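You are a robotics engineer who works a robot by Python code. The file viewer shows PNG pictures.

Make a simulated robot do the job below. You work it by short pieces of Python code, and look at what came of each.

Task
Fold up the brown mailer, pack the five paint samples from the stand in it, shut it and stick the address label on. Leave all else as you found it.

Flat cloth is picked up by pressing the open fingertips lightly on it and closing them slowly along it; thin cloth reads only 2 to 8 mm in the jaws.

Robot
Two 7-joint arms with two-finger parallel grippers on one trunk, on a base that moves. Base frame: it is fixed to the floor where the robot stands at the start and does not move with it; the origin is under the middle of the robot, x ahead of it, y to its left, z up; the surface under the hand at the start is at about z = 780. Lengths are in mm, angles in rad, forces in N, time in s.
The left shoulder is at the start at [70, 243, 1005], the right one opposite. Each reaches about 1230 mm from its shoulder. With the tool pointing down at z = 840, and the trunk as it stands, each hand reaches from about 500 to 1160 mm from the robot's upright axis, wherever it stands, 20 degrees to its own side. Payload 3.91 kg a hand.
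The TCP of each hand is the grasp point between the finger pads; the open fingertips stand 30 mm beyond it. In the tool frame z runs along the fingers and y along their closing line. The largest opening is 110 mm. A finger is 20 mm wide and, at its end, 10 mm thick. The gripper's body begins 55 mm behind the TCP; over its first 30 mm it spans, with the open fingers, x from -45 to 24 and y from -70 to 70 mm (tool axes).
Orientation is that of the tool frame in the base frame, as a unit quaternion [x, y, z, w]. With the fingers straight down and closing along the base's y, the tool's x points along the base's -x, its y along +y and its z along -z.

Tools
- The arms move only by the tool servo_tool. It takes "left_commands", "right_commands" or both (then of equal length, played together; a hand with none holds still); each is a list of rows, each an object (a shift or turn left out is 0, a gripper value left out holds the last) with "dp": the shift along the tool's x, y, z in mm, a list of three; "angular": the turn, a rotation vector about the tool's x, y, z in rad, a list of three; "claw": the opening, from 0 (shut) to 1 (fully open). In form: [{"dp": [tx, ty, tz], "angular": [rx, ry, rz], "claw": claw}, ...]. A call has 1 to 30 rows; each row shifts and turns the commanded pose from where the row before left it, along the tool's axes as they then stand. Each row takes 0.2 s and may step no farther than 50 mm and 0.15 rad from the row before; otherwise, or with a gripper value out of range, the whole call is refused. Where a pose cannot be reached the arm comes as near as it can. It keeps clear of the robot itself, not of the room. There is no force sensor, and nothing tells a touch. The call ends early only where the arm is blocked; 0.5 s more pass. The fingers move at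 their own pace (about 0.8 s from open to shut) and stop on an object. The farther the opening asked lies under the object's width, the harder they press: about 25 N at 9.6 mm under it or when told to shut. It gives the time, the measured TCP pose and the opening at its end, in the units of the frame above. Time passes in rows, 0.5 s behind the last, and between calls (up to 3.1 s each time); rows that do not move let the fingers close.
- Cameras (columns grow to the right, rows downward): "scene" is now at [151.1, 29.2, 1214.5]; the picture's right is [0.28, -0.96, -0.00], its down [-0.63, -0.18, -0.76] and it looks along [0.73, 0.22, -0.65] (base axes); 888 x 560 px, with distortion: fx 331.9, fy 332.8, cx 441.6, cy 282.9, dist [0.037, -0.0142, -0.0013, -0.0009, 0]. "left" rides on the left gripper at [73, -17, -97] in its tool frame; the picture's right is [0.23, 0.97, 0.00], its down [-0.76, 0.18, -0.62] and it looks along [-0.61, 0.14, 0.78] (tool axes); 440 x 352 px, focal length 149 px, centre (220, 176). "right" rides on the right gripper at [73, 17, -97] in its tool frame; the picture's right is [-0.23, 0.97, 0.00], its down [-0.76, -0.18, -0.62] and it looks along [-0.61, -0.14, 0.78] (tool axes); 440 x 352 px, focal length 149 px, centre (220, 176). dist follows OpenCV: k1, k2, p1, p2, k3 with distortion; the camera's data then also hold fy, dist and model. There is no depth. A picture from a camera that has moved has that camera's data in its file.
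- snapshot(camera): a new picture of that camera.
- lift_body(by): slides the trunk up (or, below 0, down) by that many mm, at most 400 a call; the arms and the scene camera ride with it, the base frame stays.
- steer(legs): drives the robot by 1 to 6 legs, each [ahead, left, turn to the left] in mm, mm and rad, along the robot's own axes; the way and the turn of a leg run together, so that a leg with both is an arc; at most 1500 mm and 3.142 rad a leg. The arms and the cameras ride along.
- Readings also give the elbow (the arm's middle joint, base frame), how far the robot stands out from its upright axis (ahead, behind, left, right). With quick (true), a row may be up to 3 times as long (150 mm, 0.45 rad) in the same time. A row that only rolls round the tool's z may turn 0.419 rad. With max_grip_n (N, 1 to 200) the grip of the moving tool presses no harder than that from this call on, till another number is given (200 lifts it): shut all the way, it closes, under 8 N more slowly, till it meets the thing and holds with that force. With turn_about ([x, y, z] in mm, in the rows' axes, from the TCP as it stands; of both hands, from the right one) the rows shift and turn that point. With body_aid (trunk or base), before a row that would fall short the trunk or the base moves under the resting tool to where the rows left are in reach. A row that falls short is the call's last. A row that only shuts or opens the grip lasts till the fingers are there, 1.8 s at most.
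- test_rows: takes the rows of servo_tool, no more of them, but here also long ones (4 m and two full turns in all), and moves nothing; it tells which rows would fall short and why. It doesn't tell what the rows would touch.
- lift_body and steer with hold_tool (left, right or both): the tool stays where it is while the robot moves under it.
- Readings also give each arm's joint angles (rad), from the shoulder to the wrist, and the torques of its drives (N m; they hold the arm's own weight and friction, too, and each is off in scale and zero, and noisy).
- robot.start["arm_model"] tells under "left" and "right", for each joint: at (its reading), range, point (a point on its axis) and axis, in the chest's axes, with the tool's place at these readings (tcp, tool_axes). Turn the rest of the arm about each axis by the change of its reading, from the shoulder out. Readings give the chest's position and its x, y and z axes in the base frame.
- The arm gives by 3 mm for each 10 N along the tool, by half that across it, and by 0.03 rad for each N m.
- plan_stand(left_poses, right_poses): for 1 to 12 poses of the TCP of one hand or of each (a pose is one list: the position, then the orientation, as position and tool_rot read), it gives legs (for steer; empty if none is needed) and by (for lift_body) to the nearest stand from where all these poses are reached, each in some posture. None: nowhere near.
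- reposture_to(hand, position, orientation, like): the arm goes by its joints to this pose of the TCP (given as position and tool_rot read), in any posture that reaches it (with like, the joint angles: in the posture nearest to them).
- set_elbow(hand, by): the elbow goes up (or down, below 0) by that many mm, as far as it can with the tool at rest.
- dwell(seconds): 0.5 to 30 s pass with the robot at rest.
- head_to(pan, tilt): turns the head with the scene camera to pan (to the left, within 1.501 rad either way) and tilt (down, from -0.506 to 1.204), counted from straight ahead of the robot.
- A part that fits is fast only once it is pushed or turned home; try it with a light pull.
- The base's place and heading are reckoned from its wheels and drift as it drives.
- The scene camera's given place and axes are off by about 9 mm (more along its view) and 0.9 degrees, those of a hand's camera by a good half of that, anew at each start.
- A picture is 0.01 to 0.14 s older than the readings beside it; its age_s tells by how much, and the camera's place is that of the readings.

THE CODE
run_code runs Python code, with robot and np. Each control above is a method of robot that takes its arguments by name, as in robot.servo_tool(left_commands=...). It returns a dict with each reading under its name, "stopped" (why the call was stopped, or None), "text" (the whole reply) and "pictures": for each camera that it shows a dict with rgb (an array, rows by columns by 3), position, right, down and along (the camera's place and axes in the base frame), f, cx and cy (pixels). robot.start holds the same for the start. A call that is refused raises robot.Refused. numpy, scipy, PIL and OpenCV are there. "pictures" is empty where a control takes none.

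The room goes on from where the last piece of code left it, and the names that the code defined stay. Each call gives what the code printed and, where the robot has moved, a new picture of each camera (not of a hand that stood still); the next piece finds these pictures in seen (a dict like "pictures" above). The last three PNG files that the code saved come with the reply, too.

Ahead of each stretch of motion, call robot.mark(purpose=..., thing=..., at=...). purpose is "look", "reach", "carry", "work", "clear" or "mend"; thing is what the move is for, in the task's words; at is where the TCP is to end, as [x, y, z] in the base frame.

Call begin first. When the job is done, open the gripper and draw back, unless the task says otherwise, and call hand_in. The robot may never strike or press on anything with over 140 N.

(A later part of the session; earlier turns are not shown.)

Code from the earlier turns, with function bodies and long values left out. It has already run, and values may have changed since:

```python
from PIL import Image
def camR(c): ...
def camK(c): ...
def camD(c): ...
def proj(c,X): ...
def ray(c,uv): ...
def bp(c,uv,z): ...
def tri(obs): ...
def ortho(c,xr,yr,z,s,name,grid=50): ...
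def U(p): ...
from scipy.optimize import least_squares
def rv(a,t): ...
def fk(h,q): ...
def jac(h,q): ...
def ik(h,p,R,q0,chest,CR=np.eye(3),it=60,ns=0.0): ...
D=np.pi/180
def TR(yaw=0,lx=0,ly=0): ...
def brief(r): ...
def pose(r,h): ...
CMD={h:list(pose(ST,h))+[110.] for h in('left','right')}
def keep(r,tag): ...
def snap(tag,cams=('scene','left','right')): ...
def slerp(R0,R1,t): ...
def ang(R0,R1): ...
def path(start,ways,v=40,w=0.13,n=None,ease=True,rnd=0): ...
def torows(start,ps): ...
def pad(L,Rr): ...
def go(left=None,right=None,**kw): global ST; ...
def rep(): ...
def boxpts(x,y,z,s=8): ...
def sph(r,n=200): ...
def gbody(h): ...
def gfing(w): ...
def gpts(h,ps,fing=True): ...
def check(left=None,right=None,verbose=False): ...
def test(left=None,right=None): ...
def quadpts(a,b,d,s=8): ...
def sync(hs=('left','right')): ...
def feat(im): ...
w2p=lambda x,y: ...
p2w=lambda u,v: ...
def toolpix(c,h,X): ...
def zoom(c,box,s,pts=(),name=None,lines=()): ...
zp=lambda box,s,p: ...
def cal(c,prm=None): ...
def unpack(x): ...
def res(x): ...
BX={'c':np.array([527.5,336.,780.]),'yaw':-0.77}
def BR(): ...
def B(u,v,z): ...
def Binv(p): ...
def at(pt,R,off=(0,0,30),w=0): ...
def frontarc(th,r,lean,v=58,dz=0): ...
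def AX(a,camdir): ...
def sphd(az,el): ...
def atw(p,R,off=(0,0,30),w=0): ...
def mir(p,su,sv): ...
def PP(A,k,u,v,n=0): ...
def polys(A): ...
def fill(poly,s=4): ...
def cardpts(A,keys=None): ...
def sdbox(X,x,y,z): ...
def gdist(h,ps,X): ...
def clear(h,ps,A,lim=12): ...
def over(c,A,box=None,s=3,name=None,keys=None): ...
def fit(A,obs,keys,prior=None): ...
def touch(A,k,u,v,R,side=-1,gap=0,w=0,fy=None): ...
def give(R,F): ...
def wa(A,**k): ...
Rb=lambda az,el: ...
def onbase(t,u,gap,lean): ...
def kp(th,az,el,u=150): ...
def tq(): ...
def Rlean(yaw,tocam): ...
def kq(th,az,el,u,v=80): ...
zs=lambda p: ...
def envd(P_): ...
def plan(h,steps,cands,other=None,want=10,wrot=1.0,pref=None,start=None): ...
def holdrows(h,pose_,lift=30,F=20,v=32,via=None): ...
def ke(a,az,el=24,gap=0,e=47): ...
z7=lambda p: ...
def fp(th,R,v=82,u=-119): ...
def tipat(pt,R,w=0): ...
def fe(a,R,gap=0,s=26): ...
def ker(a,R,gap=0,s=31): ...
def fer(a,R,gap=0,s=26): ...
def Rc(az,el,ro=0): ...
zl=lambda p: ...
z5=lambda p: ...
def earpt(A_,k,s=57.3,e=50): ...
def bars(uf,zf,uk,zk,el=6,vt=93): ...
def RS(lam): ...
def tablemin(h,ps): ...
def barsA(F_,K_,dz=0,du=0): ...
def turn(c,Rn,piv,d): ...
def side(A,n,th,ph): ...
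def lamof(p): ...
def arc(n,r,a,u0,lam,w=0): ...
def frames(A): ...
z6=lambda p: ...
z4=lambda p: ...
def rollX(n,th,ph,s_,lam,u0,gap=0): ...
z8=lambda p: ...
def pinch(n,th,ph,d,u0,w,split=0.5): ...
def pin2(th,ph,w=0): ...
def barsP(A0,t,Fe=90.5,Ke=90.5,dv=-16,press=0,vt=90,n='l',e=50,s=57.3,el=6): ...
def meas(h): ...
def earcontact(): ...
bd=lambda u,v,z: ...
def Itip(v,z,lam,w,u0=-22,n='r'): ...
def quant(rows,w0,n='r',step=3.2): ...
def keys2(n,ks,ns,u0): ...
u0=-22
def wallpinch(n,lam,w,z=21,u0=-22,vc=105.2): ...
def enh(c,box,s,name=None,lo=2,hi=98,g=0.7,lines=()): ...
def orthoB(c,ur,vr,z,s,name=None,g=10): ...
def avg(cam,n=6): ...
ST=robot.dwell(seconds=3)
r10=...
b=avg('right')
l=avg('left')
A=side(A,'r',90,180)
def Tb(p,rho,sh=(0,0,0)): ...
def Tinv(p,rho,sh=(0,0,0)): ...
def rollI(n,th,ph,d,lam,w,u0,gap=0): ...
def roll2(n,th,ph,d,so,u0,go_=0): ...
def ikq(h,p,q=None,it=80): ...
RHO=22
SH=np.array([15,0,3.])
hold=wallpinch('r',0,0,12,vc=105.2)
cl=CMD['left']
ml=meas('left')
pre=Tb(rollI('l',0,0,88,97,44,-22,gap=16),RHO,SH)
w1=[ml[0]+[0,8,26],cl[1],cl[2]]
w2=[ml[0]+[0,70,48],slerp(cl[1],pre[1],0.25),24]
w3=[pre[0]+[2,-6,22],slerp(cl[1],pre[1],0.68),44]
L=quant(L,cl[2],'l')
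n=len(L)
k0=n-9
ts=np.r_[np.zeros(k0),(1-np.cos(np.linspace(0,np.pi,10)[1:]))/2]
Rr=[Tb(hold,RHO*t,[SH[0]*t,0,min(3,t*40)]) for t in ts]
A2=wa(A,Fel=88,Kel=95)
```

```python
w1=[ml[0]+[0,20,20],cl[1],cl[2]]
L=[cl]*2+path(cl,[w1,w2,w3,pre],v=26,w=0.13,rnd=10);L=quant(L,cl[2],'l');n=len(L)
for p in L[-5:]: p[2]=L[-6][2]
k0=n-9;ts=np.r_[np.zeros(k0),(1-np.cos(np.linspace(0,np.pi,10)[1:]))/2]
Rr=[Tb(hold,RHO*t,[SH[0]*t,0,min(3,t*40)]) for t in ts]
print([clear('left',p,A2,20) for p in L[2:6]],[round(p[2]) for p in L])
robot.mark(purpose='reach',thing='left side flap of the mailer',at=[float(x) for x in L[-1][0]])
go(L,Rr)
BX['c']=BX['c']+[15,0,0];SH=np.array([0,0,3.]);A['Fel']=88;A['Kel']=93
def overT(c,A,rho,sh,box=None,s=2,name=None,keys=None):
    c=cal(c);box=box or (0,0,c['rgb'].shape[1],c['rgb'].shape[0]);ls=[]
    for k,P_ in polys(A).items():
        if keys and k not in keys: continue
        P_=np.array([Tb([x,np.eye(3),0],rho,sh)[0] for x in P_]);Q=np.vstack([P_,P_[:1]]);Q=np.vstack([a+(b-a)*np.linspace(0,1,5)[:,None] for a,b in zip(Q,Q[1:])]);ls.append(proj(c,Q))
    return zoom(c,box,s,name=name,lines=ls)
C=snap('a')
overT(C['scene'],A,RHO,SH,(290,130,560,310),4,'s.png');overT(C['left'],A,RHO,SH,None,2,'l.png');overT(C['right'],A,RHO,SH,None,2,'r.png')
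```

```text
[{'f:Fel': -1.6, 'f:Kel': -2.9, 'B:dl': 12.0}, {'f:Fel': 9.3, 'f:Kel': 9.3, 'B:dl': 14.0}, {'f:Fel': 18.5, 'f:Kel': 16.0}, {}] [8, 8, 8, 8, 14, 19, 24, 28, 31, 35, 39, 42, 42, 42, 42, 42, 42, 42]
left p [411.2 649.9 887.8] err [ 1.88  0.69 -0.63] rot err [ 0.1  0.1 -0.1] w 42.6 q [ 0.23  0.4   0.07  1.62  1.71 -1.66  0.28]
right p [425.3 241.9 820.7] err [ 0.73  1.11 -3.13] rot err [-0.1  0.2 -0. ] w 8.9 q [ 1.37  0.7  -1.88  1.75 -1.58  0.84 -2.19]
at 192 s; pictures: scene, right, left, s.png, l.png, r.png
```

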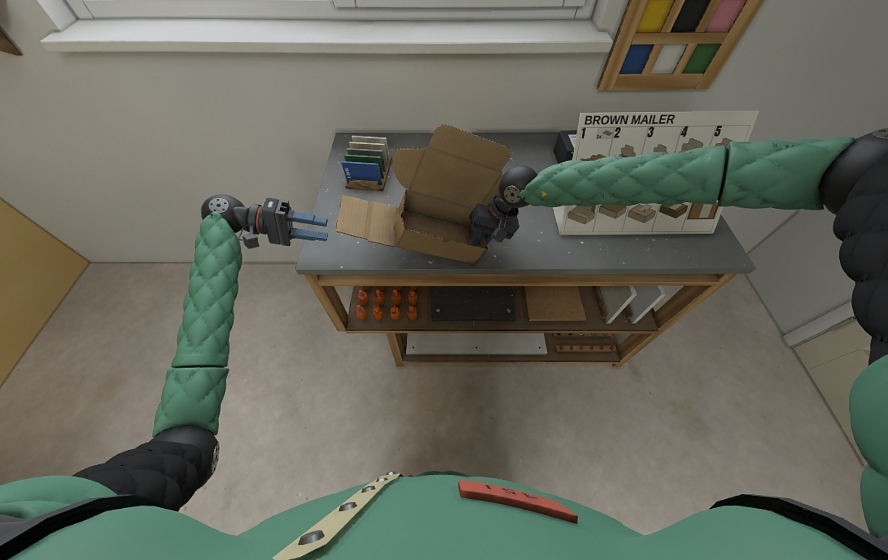

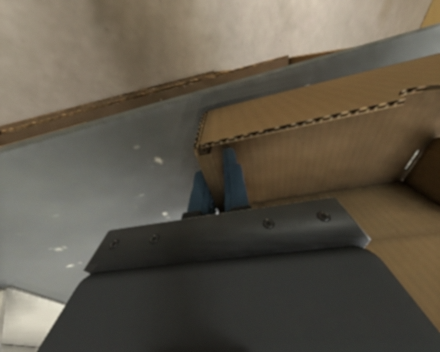

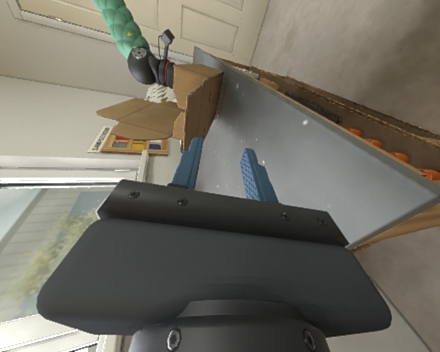

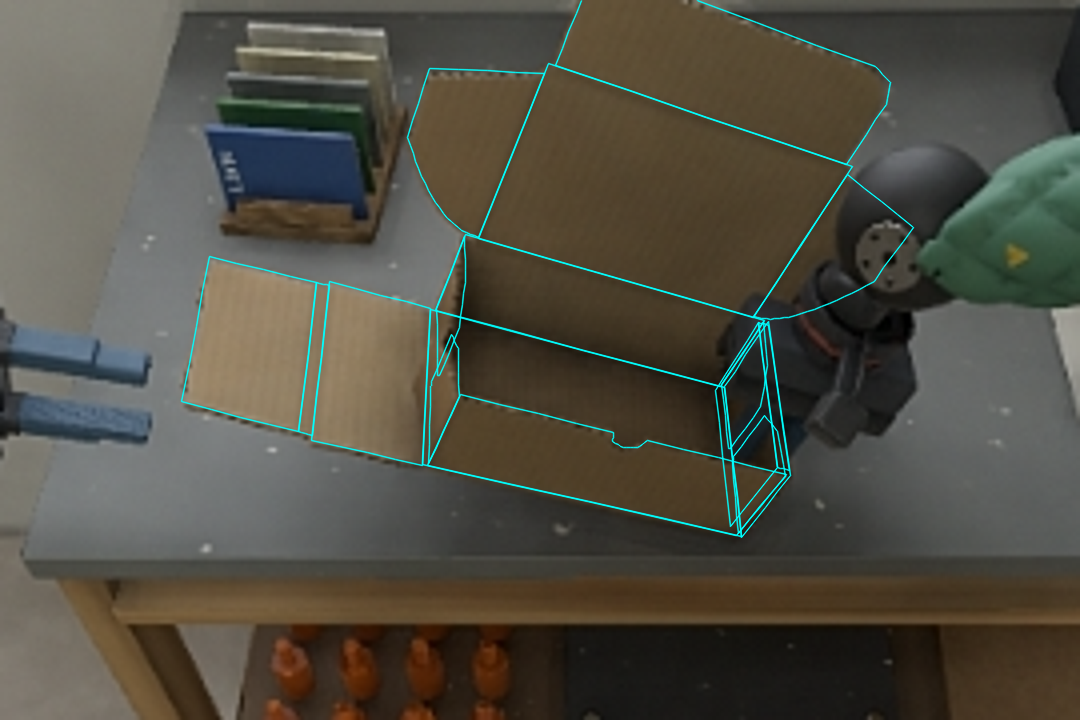

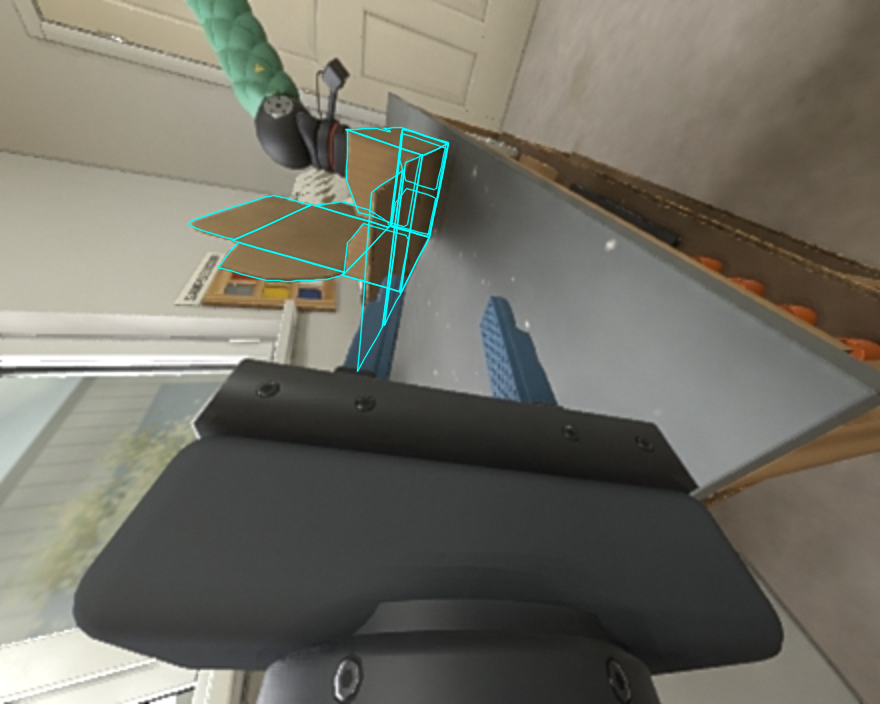

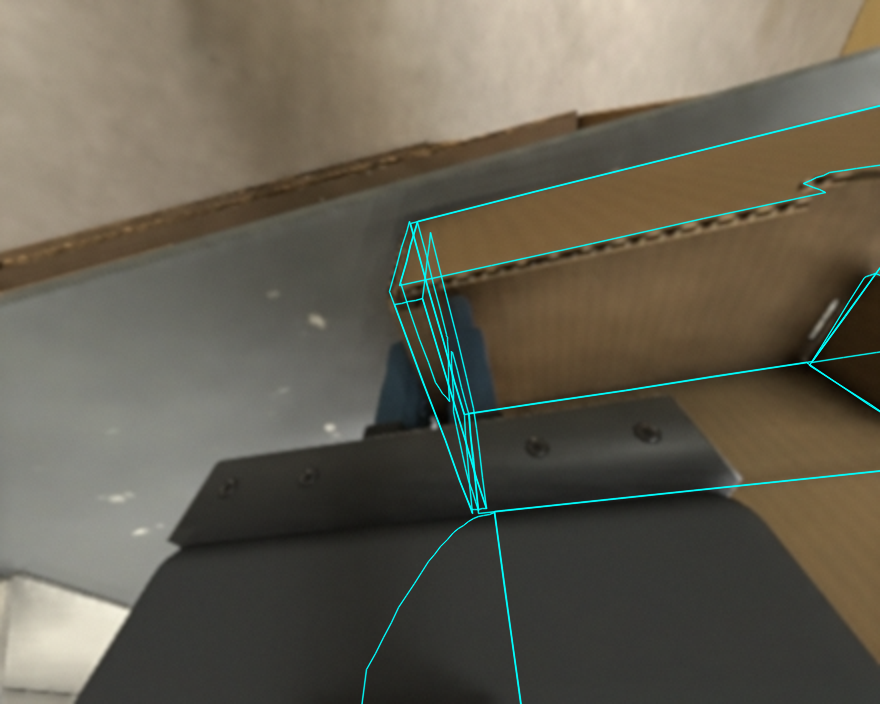

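```python
bl=(160,55,240,160)
a=overT(C['left'],A,RHO,SH,bl,7,keys=['ol','il','Fel','Kel','F']);b=zoom(C['left'],bl,7);Image.fromarray(np.hstack([b,a])).save('l.png')
bs=(385,180,425,255)
a=overT(C['scene'],A,RHO,SH,bs,12,keys=['Fel','Kel']);b=zoom(C['scene'],bs,12);Image.fromarray(np.hstack([b,a])).save('s.png')
br=(390,120,440,215)
a=overT(C['right'],A,RHO,SH,br,9,keys=['Fel','Kel']);b=enh(C['right'],br,9);Image.fromarray(np.hstack([b,a])).save('r.png')
```

```text
at 192 s; pictures: l.png, s.png, r.png
```

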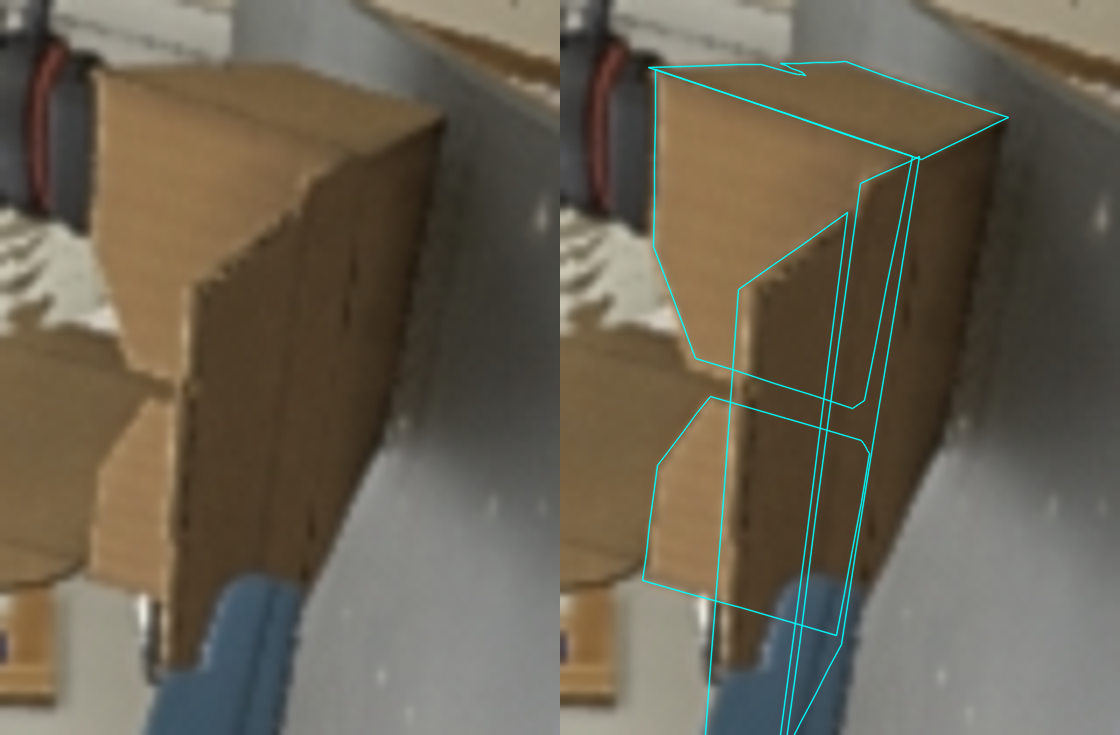

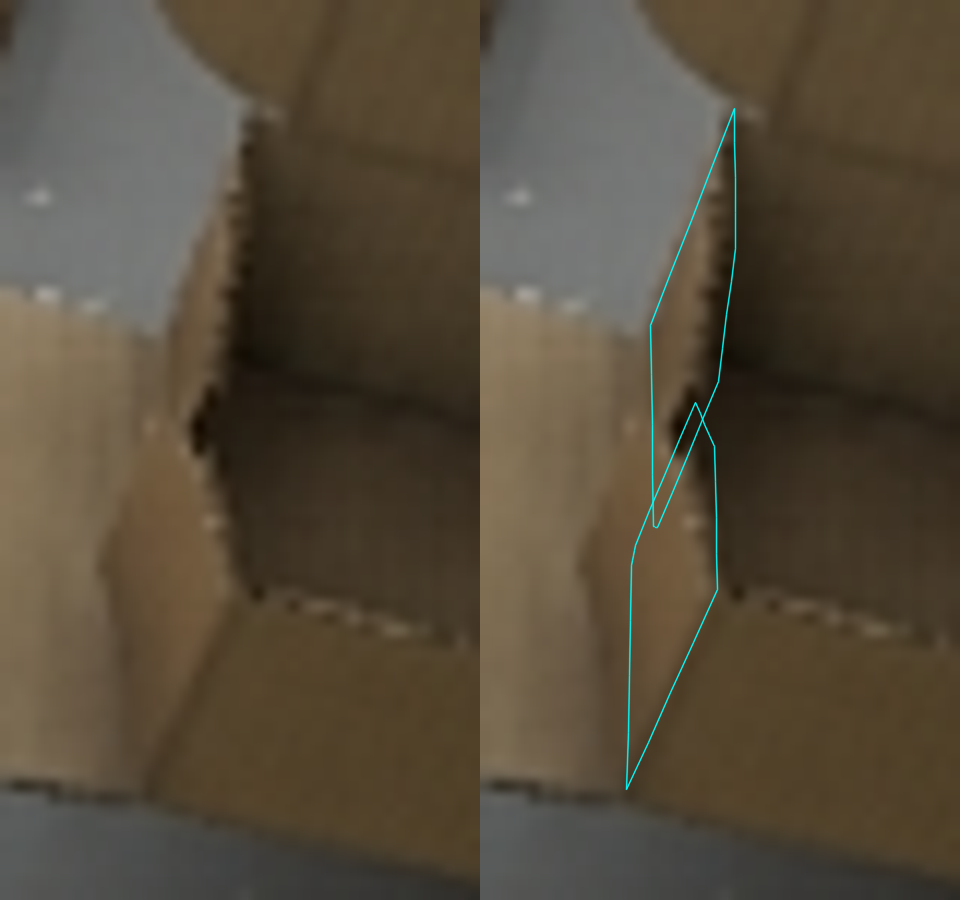

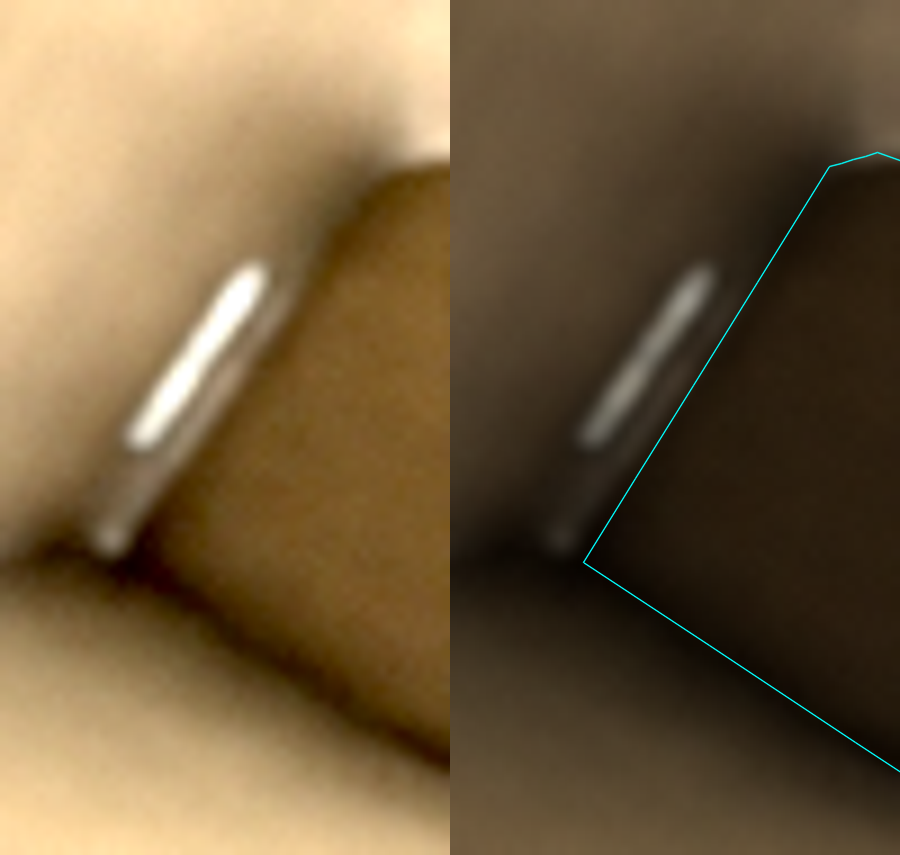

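```python
A['Fel']=78;A['Kel']=86;w=CMD['left'][2]
ks=[(0,0,82,15),(0,0,68,13),(0,0,54,10),(0,0,44,6),(0,0,39,0),(1,12,38,0),(2,25,38,0),(4,38,37.5,0),(6,51,37,0),(8,64,36.5,0),(10,76,36,0),(11.5,87,35.5,0),(13,95,35,0)]
P0=[rollI('l',th,ph,d,97+min(3,ph/30),w,u0,gap=g) for th,ph,d,g in ks]
hk=[(15,98,35,54),(20,97,35,54)];P1=quant([roll2('l',*k,u0) for k in hk],w,'l')
for p,k in zip(P0+P1,ks+hk): print(k[:2],round(np.degrees(np.arccos(-p[1][2,2]))),round(p[2],1),'I',np.round(Binv(p[0]+p[1]@[0,-p[2]/2,30])),'O',np.round(Binv(p[0]+p[1]@[0,p[2]/2,30])),clear('left',p,side(A,'l',k[0],k[1]),12))
L=[Tb(p,RHO,SH) for p in P0+P1];check(L,None);print(tablemin('left',L));test(L,None)
```

```text
(0, 0) 97 42.2 I [-22. 265. -24.] O [-22. 260. -66.] {}
(0, 0) 97 42.2 I [-22. 251. -22.] O [-22. 246. -64.] {}
(0, 0) 97 42.2 I [-22. 237. -19.] O [-22. 232. -61.] {'f:il': 10.1}
(0, 0) 97 42.2 I [-22. 227. -15.] O [-22. 222. -57.] {'f:il': 6.0}
(0, 0) 97 42.2 I [-22. 222.  -9.] O [-22. 217. -51.] {'f:il': 0.0}
(1, 12) 97 42.2 I [-22. 221.   2.] O [-22. 216. -40.] {'f:il': 0.1}
(2, 25) 98 42.2 I [-22. 219.  14.] O [-22. 213. -28.] {'f:il': 1.0}
(4, 38) 98 42.2 I [-22. 213.  27.] O [-22. 206. -15.] {'f:il': 1.4}
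(6, 51) 99 42.2 I [-22. 204.  37.] O [-22. 197.  -4.] {'f:il': 1.4}
(8, 64) 99 42.2 I [-22. 193.  45.] O [-22. 186.   4.] {'f:il': 1.1}
(10, 76) 100 42.2 I [-22. 183.  50.] O [-22. 176.   8.] {'f:ol': 4.6, 'f:sl': 4.6, 'f:il': 1.0}
(11.5, 87) 100 42.2 I [-22. 175.  52.] O [-22. 168.  10.] {'f:ol': 2.7, 'f:sl': 5.0, 'f:il': 1.2}
(13, 95) 100 42.2 I [-22. 169.  53.] O [-22. 162.  11.] {'f:ol': 2.5, 'f:sl': 6.8, 'f:il': 1.3}
(15, 98) 95 42.2 I [-22. 166.  57.] O [-22. 162.  14.] {'f:ol': 1.1, 'f:sl': 4.8, 'f:il': 2.1}
(20, 97) 90 42.2 I [-22. 161.  61.] O [-22. 161.  19.] {'f:ol': 1.1, 'f:sl': 4.9, 'f:il': 2.0}
15 rows {'left ikerr': (-0.0, 14), 'left margin': (0.39, 0), 'left zmin': (779.2, 0), 'left body zmin': (829.55, 3), 'left sheet': (488.11, 14), 'left stand': (211.61, 12), 'left disp': (609.81, 14), 'left wall': (443.25, 14), 'hands': (198.12, 14)}
{'left': array([ 0.34,  0.55, -0.32,  1.76,  1.71, -1.32,  0.46]), 'right': array([ 1.17,  0.72, -1.62,  1.73, -1.69,  1.  , -2.21])}
49.5
every row is in reach
at 192 s; pictures: scene
```

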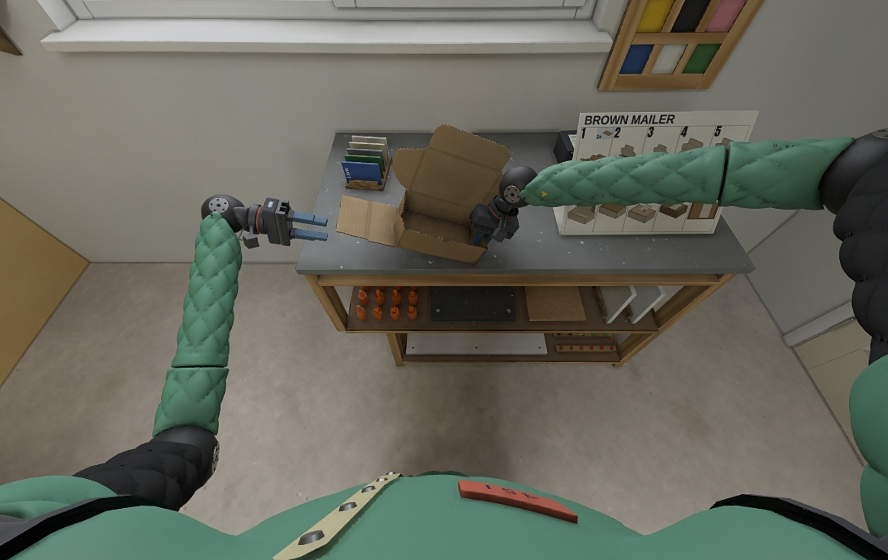

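```python
ws=[50,57,57,57,57,57,57,57,57,57,57,57,50]
P0=[rollI('l',th,ph,d,97+min(3,ph/30),w_,u0,gap=g) for (th,ph,d,g),w_ in zip(ks,ws)]
P1=[roll2('l',*k,u0) for k in hk];P1=quant(P1,50,'l')
L=[Tb(p,RHO,SH) for p in P0+P1];check(L,None);print(tablemin('left',L),[round(p[2],1) for p in L])
robot.mark(purpose='work',thing='left side flap of the mailer',at=[float(x) for x in L[-1][0]])
go(L,None);A=side(A,'l',20,97)
C=snap('a')
overT(C['scene'],A,RHO,SH,(310,150,460,270),6,'s.png');overT(C['left'],A,RHO,SH,(110,30,330,230),4,'l.png',keys=['ol','sl','il','F'])
```

```text
15 rows {'left ikerr': (-0.0, 14), 'left margin': (0.39, 0), 'left zmin': (778.93, 0), 'left body zmin': (822.41, 3), 'left sheet': (488.53, 14), 'left stand': (211.58, 12), 'left disp': (610.27, 14), 'left wall': (443.4, 14), 'hands': (198.37, 14)}
{'left': array([ 0.33,  0.55, -0.32,  1.76,  1.71, -1.32,  0.46]), 'right': array([ 1.17,  0.72, -1.62,  1.73, -1.69,  1.  , -2.21])}
42.4 [50, 57, 57, 57, 57, 57, 57, 57, 57, 57, 57, 57, 50, np.float64(40.3), np.float64(40.3)]
left p [413.  517.  932.2] err [-1.28  0.59 -0.02] rot err [0.3 0.1 0. ] w 39.5 q [ 0.28  0.33 -0.08  1.79  1.51 -1.57  0.49]
right p [423.5 240.1 822.5] err [-1.07 -0.69 -1.33] rot err [0.1 0.1 0.2] w 8.9 q [ 1.37  0.7  -1.88  1.75 -1.58  0.84 -2.19]
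at 195 s; pictures: scene, left, s.png, l.png
```

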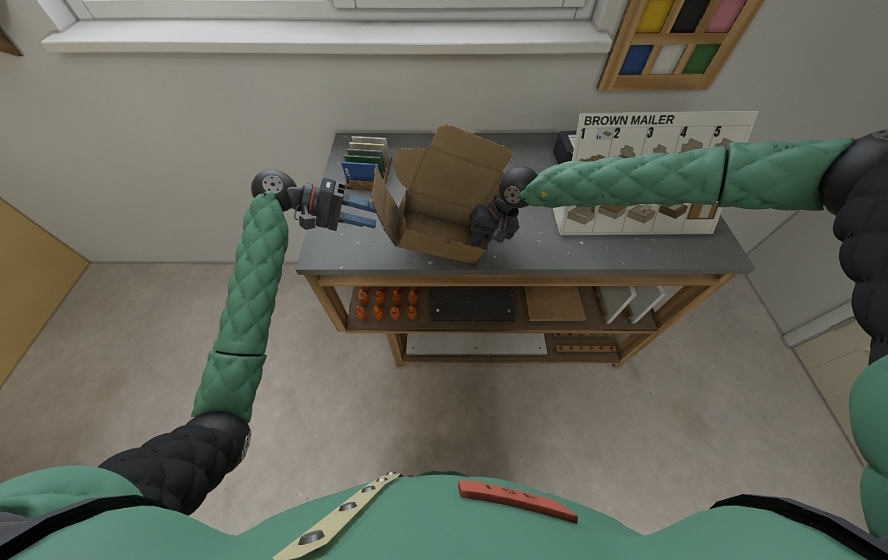

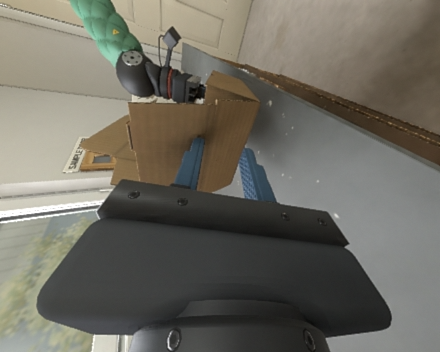

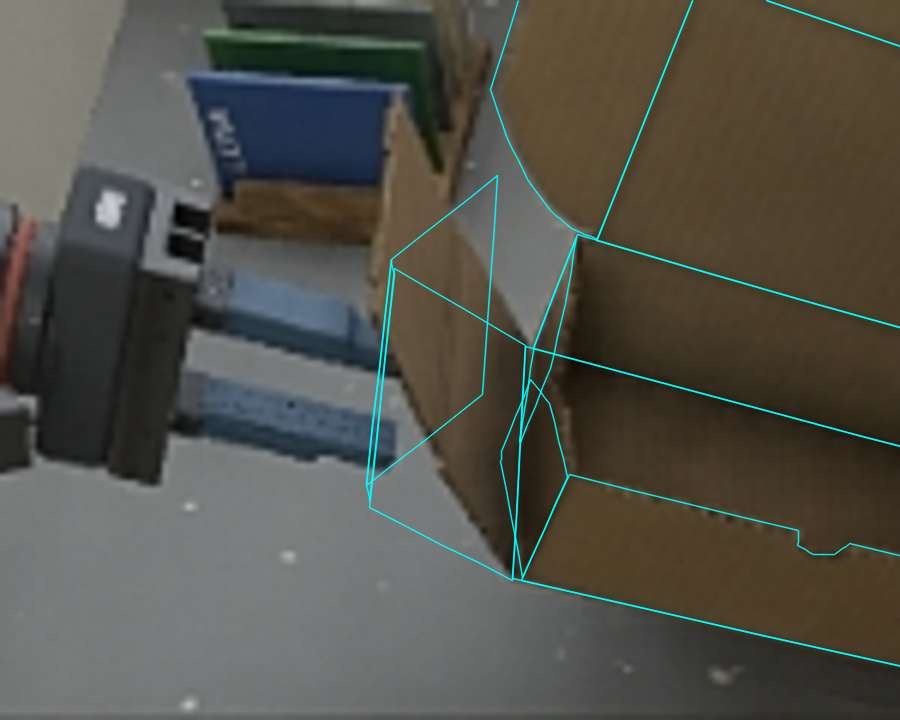

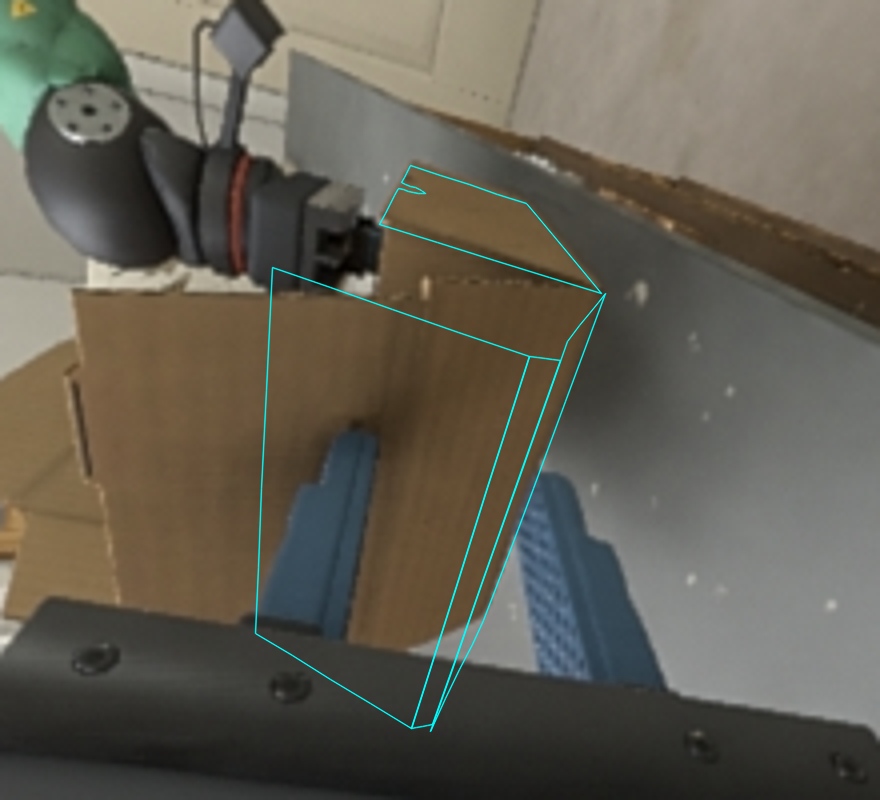

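```python
def camT(c,rho,sh):
    "the camera as seen from the resting box"
    c=dict(cal(c));o=B(0,-109.7,0);Rt=rv(BR()@[1,0,0],-rho*D);c['position']=Rt@(np.array(c['position'])-sh-o)+o
    for k in('right','down','along'): c[k]=Rt@np.array(c[k])
    return c
def fitT(A,obs,keys,rho,sh):
    def f(x):
        for k,t in zip(keys,x):A[k]=t
        return np.concatenate([proj(cal(c),Tb([PP(A,k,u,v),np.eye(3),0],rho,sh)[0])-np.array(uv) for c,k,u,v,uv in obs])
    s=least_squares(f,[A[k] for k in keys],loss='soft_l1');r=f(s.x);print(dict(zip(keys,np.round(s.x,1))),np.round(r,1))
bl=(110,30,330,230);bs=(310,150,460,270);A=side(A,'l',53,5)
fitT(A,[(C['left'],'il',-61,250,zp(bl,4,(76,290))),(C['left'],'ol',-67.5,175.5,zp(bl,4,(428,283))),(C['scene'],'il',61,250,zp(bs,6,(396,97))),(C['scene'],'il',-61,250,zp(bs,6,(372,318))),(C['scene'],'ol',-67.5,175.5,zp(bs,6,(440,470)))],['ol','il'],RHO,SH)
c=Tinv(CMD['left'],RHO,SH);print(np.round(Binv(c[0]+c[1]@[0,-c[2]/2,30])))
ks=[(58,5,14,89,46),(64,6,19,89,52),(70,6,24,89,58),(76,7,29,88,58),(82,8,33,87,58)]
P0=[rollI('l',*k,u0) for k in ks];rh0=[22,22,22,22,21.5]
kk=[(87,10,35,50),(90,20,35,50),(90,40,35,51),(90,60,35,52),(90,78,35,52),(90,95,34,50)]
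P1,st=keys2('l',kk,[2,2,2,2,2],u0);P1=[roll2('l',*kk[0],u0)]+P1;st=[kk[0]]+st;P1=quant(P1,58,'l')
rh=rh0+[20.5,19,17,14.5,11.5,8.5,5.5,3,1.2,0.2,0];zs=[3]*(len(rh)-4)+[2.5,1.5,-1,-3]
L=[Tb(p,r,[0,0,max(z,0)]) for p,r,z in zip(P0+P1,rh,zs)];Rr=[Tb(hold2:=wallpinch('r',0,0,12,vc=105.2),r,[0,0,z]) for r,z in zip(rh,zs)]
for p,k,r,q in zip(P0+P1,ks+st,rh,L): print(np.round(k[:2]),r,round(np.degrees(np.arccos(-p[1][2,2]))),round(p[2],1),'I',np.round(Binv(p[0]+p[1]@[0,-p[2]/2,30])),'O',np.round(Binv(p[0]+p[1]@[0,p[2]/2,30])),clear('left',p,side(A,'l',k[0],k[1]),12),tablemin('left',[q]))
check(L,Rr);test(L,Rr)
```

```text
{'ol': np.float64(51.5), 'il': np.float64(2.7)} [-4.  -0.1  0.7 -0.2 -0.5 -1.4 -0.7 -1.2  0.2  0. ]
[-22. 161.  59.]
[58  5] 22 89 46 I [-22. 157.  71.] O [-22. 158.  25.] {'f:sl': 11.3, 'f:il': 1.3} 117.0
[64  6] 22 89 52 I [-22. 150.  81.] O [-22. 151.  29.] {'f:il': 0.7} 118.7
[70  6] 22 89 58 I [-22. 142.  90.] O [-22. 143.  32.] {'f:il': 1.1} 118.2
[76  7] 22 88 58 I [-22. 132.  98.] O [-22. 134.  40.] {'f:il': 1.2} 122.4
[82  8] 21.5 87 58 I [-22. 120. 104.] O [-22. 123.  46.] {'f:Fel': 5.9, 'f:ol': 8.1, 'f:il': 1.1} 122.2
[87 10] 20.5 86 51.1 I [-22. 109. 106.] O [-22. 112.  55.] {'f:Fel': -3.1, 'f:ol': 1.3, 'f:il': 1.1} 123.8
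[88. 15.] 19 81 51.1 I [-22. 103. 106.] O [-22. 111.  55.] {'f:Fel': -3.6, 'f:ol': 1.4, 'f:il': 1.1} 118.6
[90. 20.] 17 77 51.1 I [-22.  98. 105.] O [-22. 110.  55.] {'f:Fel': -3.1, 'f:ol': 1.5, 'f:il': 1.2} 111.7
[90. 30.] 14.5 70 51.1 I [-22.  92. 104.] O [-22. 110.  56.] {'f:Fel': -4.1, 'f:ol': 1.6, 'f:sl': 11.9, 'f:il': 1.2} 103.9
[90. 40.] 11.5 63 51.1 I [-22.  86. 101.] O [-22. 109.  56.] {'f:Fel': -4.5, 'f:ol': 1.4, 'f:sl': 11.1, 'f:il': 1.5} 94.1
[90. 50.] 8.5 55 47.3 I [-22.  83.  95.] O [-22. 110.  56.] {'f:Fel': -3.8, 'f:ol': 1.3, 'f:sl': 10.3, 'f:il': 1.3} 84.0
[90. 60.] 5.5 48 47.3 I [-22.  78.  92.] O [-22. 109.  56.] {'f:Fel': -3.3, 'f:ol': 1.2, 'f:sl': 9.3, 'f:il': 1.3} 73.6
[90. 69.] 3 42 47.3 I [-22.  74.  88.] O [-22. 109.  56.] {'f:Fel': -3.7, 'f:ol': 1.4, 'f:sl': 8.8, 'f:il': 1.6} 63.9
[90. 78.] 1.2 36 43.8 I [-22.  74.  81.] O [-22. 109.  56.] {'f:Fel': -4.0, 'f:ol': 1.6, 'f:sl': 8.0, 'f:il': 1.4} 56.3
[90. 86.] 0.2 31 43.8 I [-22.  72.  77.] O [-22. 110.  54.] {'f:Fel': -3.9, 'f:ol': 1.7, 'f:sl': 7.9, 'f:il': 1.6} 50.2
[90. 95.] 0 27 43.8 I [-22.  70.  73.] O [-22. 110.  53.] {'f:Fel': -3.8, 'f:ol': 1.0, 'f:sl': 7.6, 'f:il': 2.2} 48.8
16 rows {'left ikerr': (-0.0, 15), 'left margin': (0.47, 0), 'left zmin': (774.66, 0), 'left body zmin': (883.44, 14), 'left sheet': (424.2, 15), 'left stand': (210.82, 14), 'left disp': (550.48, 15), 'left wall': (433.91, 15), 'right ikerr': (-0.0, 15), 'right margin': (0.72, 0), 'right zmin': (789.2, 15), 'right body zmin': (848.6, 0), 'right sheet': (144.84, 3), 'right stand': (270.07, 15), 'right disp': (318.03, 0), 'right wall': (424.39, 8), 'hands': (98.13, 15)}
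{'left': array([ 0.66,  0.67, -0.85,  1.81,  1.23, -1.39,  0.86]), 'right': array([ 1.29,  0.58, -1.76,  1.71, -1.86,  1.27, -1.99])}
every row is in reach
at 195 s; pictures: scene
```

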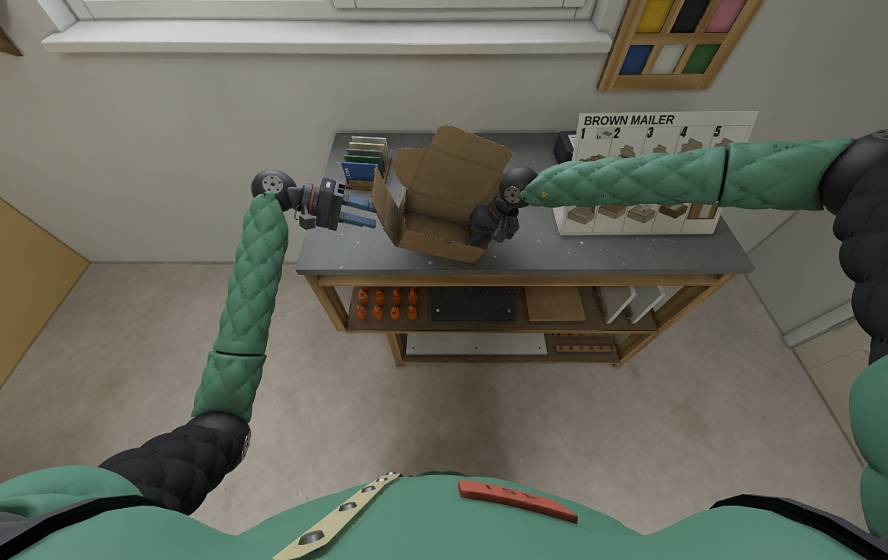

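```python
robot.mark(purpose='work',thing='left side wall of the mailer',at=[float(x) for x in L[-1][0]])
go(L,Rr);A=side(A,'l',90,95);A['Fel']=90;A['Kel']=90
C=snap('a')
over(C['scene'],A,(330,150,560,310),4,'s.png');over(C['left'],A,(80,30,330,230),4,'l.png',keys=['ol','sl','il','F','K']);zoom(C['left'],(80,30,330,230),4,name='l2.png')
```

```text
left p [416.8 465.2 871.3] err [ 0.61 -0.21  1.32] rot err [-0.1  0.3  0. ] w 43.9 q [ 0.43  0.42 -0.46  1.83  0.98 -1.71  0.72]
right p [424.5 257.4 821.5] err [0.53 0.56 2.3 ] rot err [-0.2 -0.2  0. ] w 8.9 q [ 1.48  0.54 -2.01  1.73 -1.76  1.11 -1.92]
at 199 s; pictures: scene, right, left, s.png, l.png, l2.png
```

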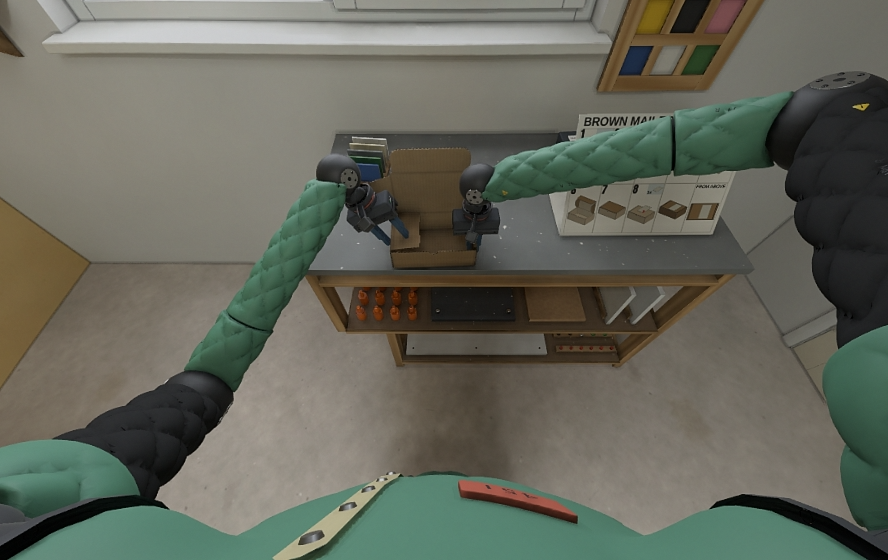

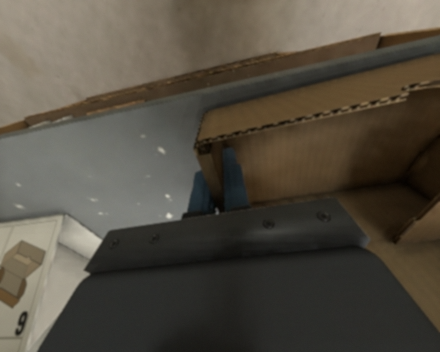

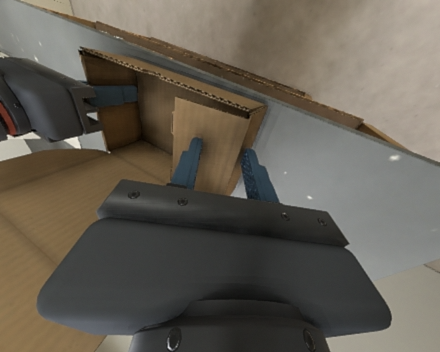

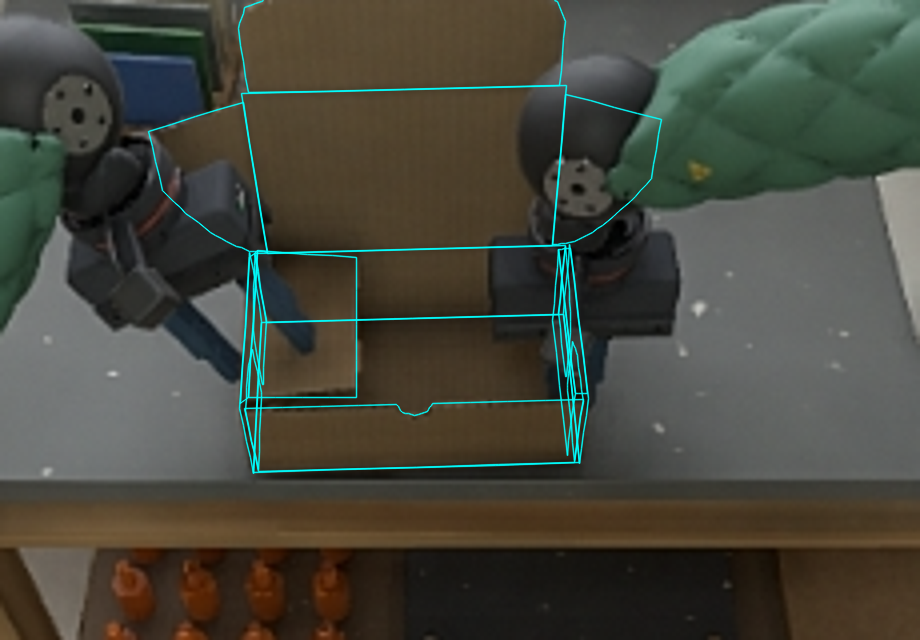

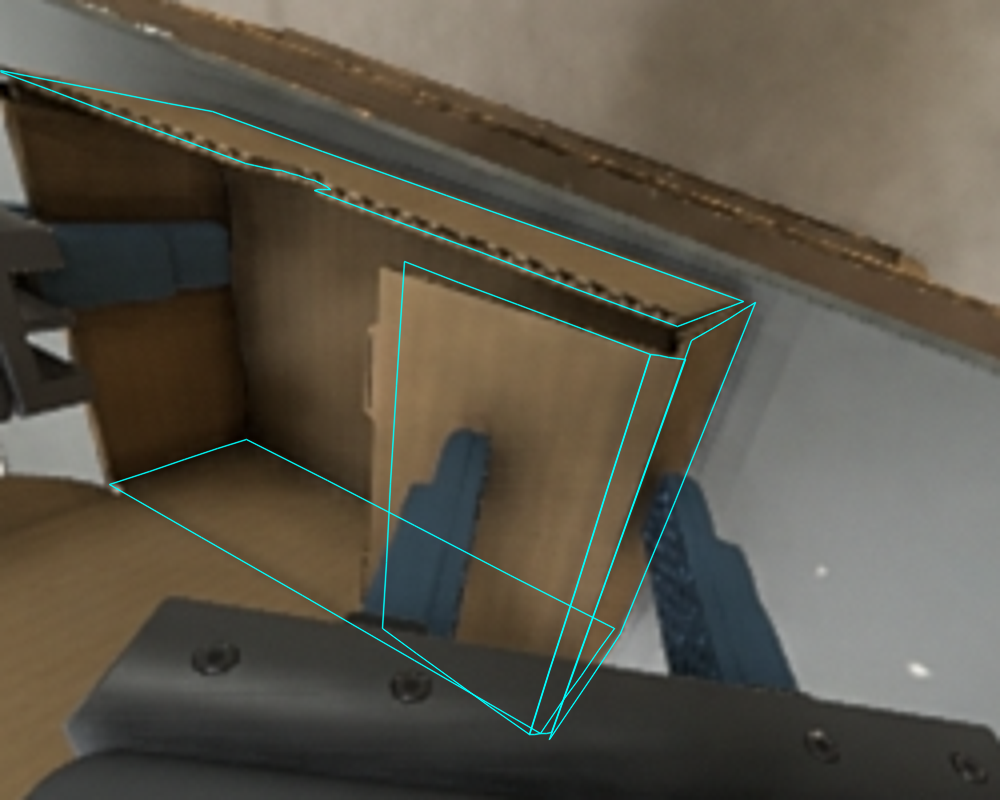

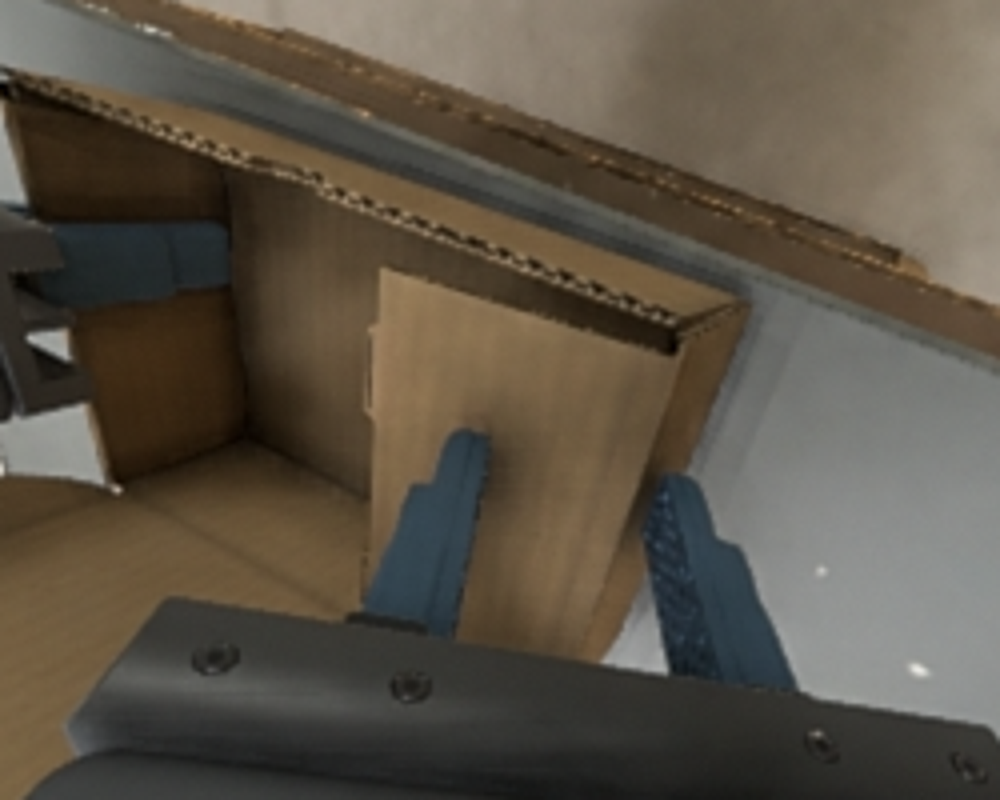

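```python
kk=[(90,95,34,50),(90,115,35,43),(90,133,39,32)]
P1,st=keys2('l',kk,[3,3],u0)
def opinch(n,lam,w,z,vo=109.4):
    "the outer fingertip's inner face at vo, height z"
    s=1 if n=='l' else -1;R=BR()@TR(0,0,s*lam);return [B(u0,s*vo,z)-R@[0,s*w/2,30],R,w]
P1=quant(P1,CMD['left'][2],'l');w=P1[-1][2];print([round(p[2],1) for p in P1])
P2=[opinch('l',11,w,28),opinch('l',7.5,w,24),opinch('l',4,w-3.5,20.5),opinch('l',1,w-3.5,18),opinch('l',0,28,17),opinch('l',0,21,17),opinch('l',0,14,17),opinch('l',0,9.5,17)]
P2[-3][2]=18;P2[-2][2]=9;P2[-1][2]=0
P3=[wallpinch('l',-1.2,0,17,vc=105.5),wallpinch('l',-2.5,0,16.5,vc=106.2),wallpinch('l',-2.8,0,13,vc=106.4),wallpinch('l',-2.8,0,8,vc=106.4),wallpinch('l',-2.8,0,5,vc=106.4)]
L=P1+P2+P3
for p in L:
    I=Binv(p[0]+p[1]@[0,-p[2]/2,30]);print(round(np.degrees(np.arccos(-p[1][2,2]))),round(p[2],1),'I',np.round(I),'O',np.round(Binv(p[0]+p[1]@[0,p[2]/2,30])),'tilt',round(np.degrees(np.arctan2(101.5-I[1]-1.3,68-I[2]))))
check(L,None);print(clear('left',L[-1],side(A,'l',90,180),15))
```

```text
[np.float64(43.8), np.float64(40.2), np.float64(40.2), np.float64(40.2), np.float64(40.2), np.float64(40.2)]
25 43.8 I [-22.  70.  69.] O [-22. 110.  51.] tilt 92
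23 40.2 I [-22.  72.  64.] O [-22. 110.  48.] tilt 81
21 40.2 I [-22.  72.  60.] O [-22. 109.  46.] tilt 74
20 40.2 I [-22.  72.  56.] O [-22. 110.  42.] tilt 67
19 40.2 I [-22.  72.  52.] O [-22. 109.  38.] tilt 60
19 40.2 I [-22.  72.  48.] O [-22. 109.  35.] tilt 55
11 40.2 I [-22.  70.  36.] O [-22. 109.  28.] tilt 43
8 40.2 I [-22.  70.  29.] O [-22. 109.  24.] tilt 38
4 36.7 I [-22.  73.  23.] O [-22. 109.  20.] tilt 31
1 36.7 I [-22.  73.  19.] O [-22. 109.  18.] tilt 29
0 28 I [-22.  81.  17.] O [-22. 109.  17.] tilt 20
0 18 I [-22.  90.  17.] O [-22. 108.  17.] tilt 11
0 9 I [-22.  98.  17.] O [-22. 107.  17.] tilt 3
0 0 I [-22. 105.  17.] O [-22. 105.  17.] tilt -5
1 0 I [-22. 106.  17.] O [-22. 106.  17.] tilt -6
2 0 I [-22. 106.  16.] O [-22. 106.  16.] tilt -7
3 0 I [-22. 106.  13.] O [-22. 106.  13.] tilt -6
3 0 I [-22. 106.   8.] O [-22. 106.   8.] tilt -6
3 0 I [-22. 106.   5.] O [-22. 106.   5.] tilt -6
19 rows {'left ikerr': (-0.0, 18), 'left margin': (0.34, 0), 'left zmin': (784.71, 18), 'left body zmin': (866.68, 18), 'left sheet': (384.15, 9), 'left stand': (208.29, 18), 'left disp': (509.2, 9), 'left wall': (432.46, 9), 'hands': (57.87, 9)}
{'left': array([ 1.03,  0.65, -1.43,  1.74,  1.1 , -1.49,  1.12]), 'right': array([ 1.29,  0.58, -1.77,  1.71, -1.86,  1.26, -1.98])}
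{'f:base': 3.5, 'f:Fel': -1.6, 'f:ol': -5.2, 'f:sl': -5.2, 'f:il': -5.0}
at 199 s; pictures: none, as the robot has not moved
```

```python
L=P1+[opinch('l',15,w,31.5)]+P2+[P2[-1]]+P3+[P3[-1]]*4
robot.mark(purpose='work',thing='left inner panel of the mailer',at=[float(x) for x in L[-1][0]])
go(L,None);A=side(A,'l',90,180)
m=meas('left');print(np.round(Binv(m[0]+m[1]@[0,0,30]),1))
l=avg('left');r=avg('right');enh(l,(190,110,270,200),10,'l.png');enh(r,(380,130,440,240),9,'r.png')
```

```text
left p [417.2 467.7 830.2] err [ 1.07  0.87 15.04] rot err [-1.3 -0.2 -0.1] w 9.2 q [ 0.64  0.51 -0.85  1.77  0.79 -1.83  0.9 ]
right p [424.2 257.3 822.5] err [0.23 0.46 3.3 ] rot err [ 0.  -0.1  0. ] w 8.9 q [ 1.48  0.54 -2.    1.73 -1.75  1.1  -1.93]
[-20.8 106.5  20. ]
at 204 s; pictures: scene, left, l.png, r.png
```

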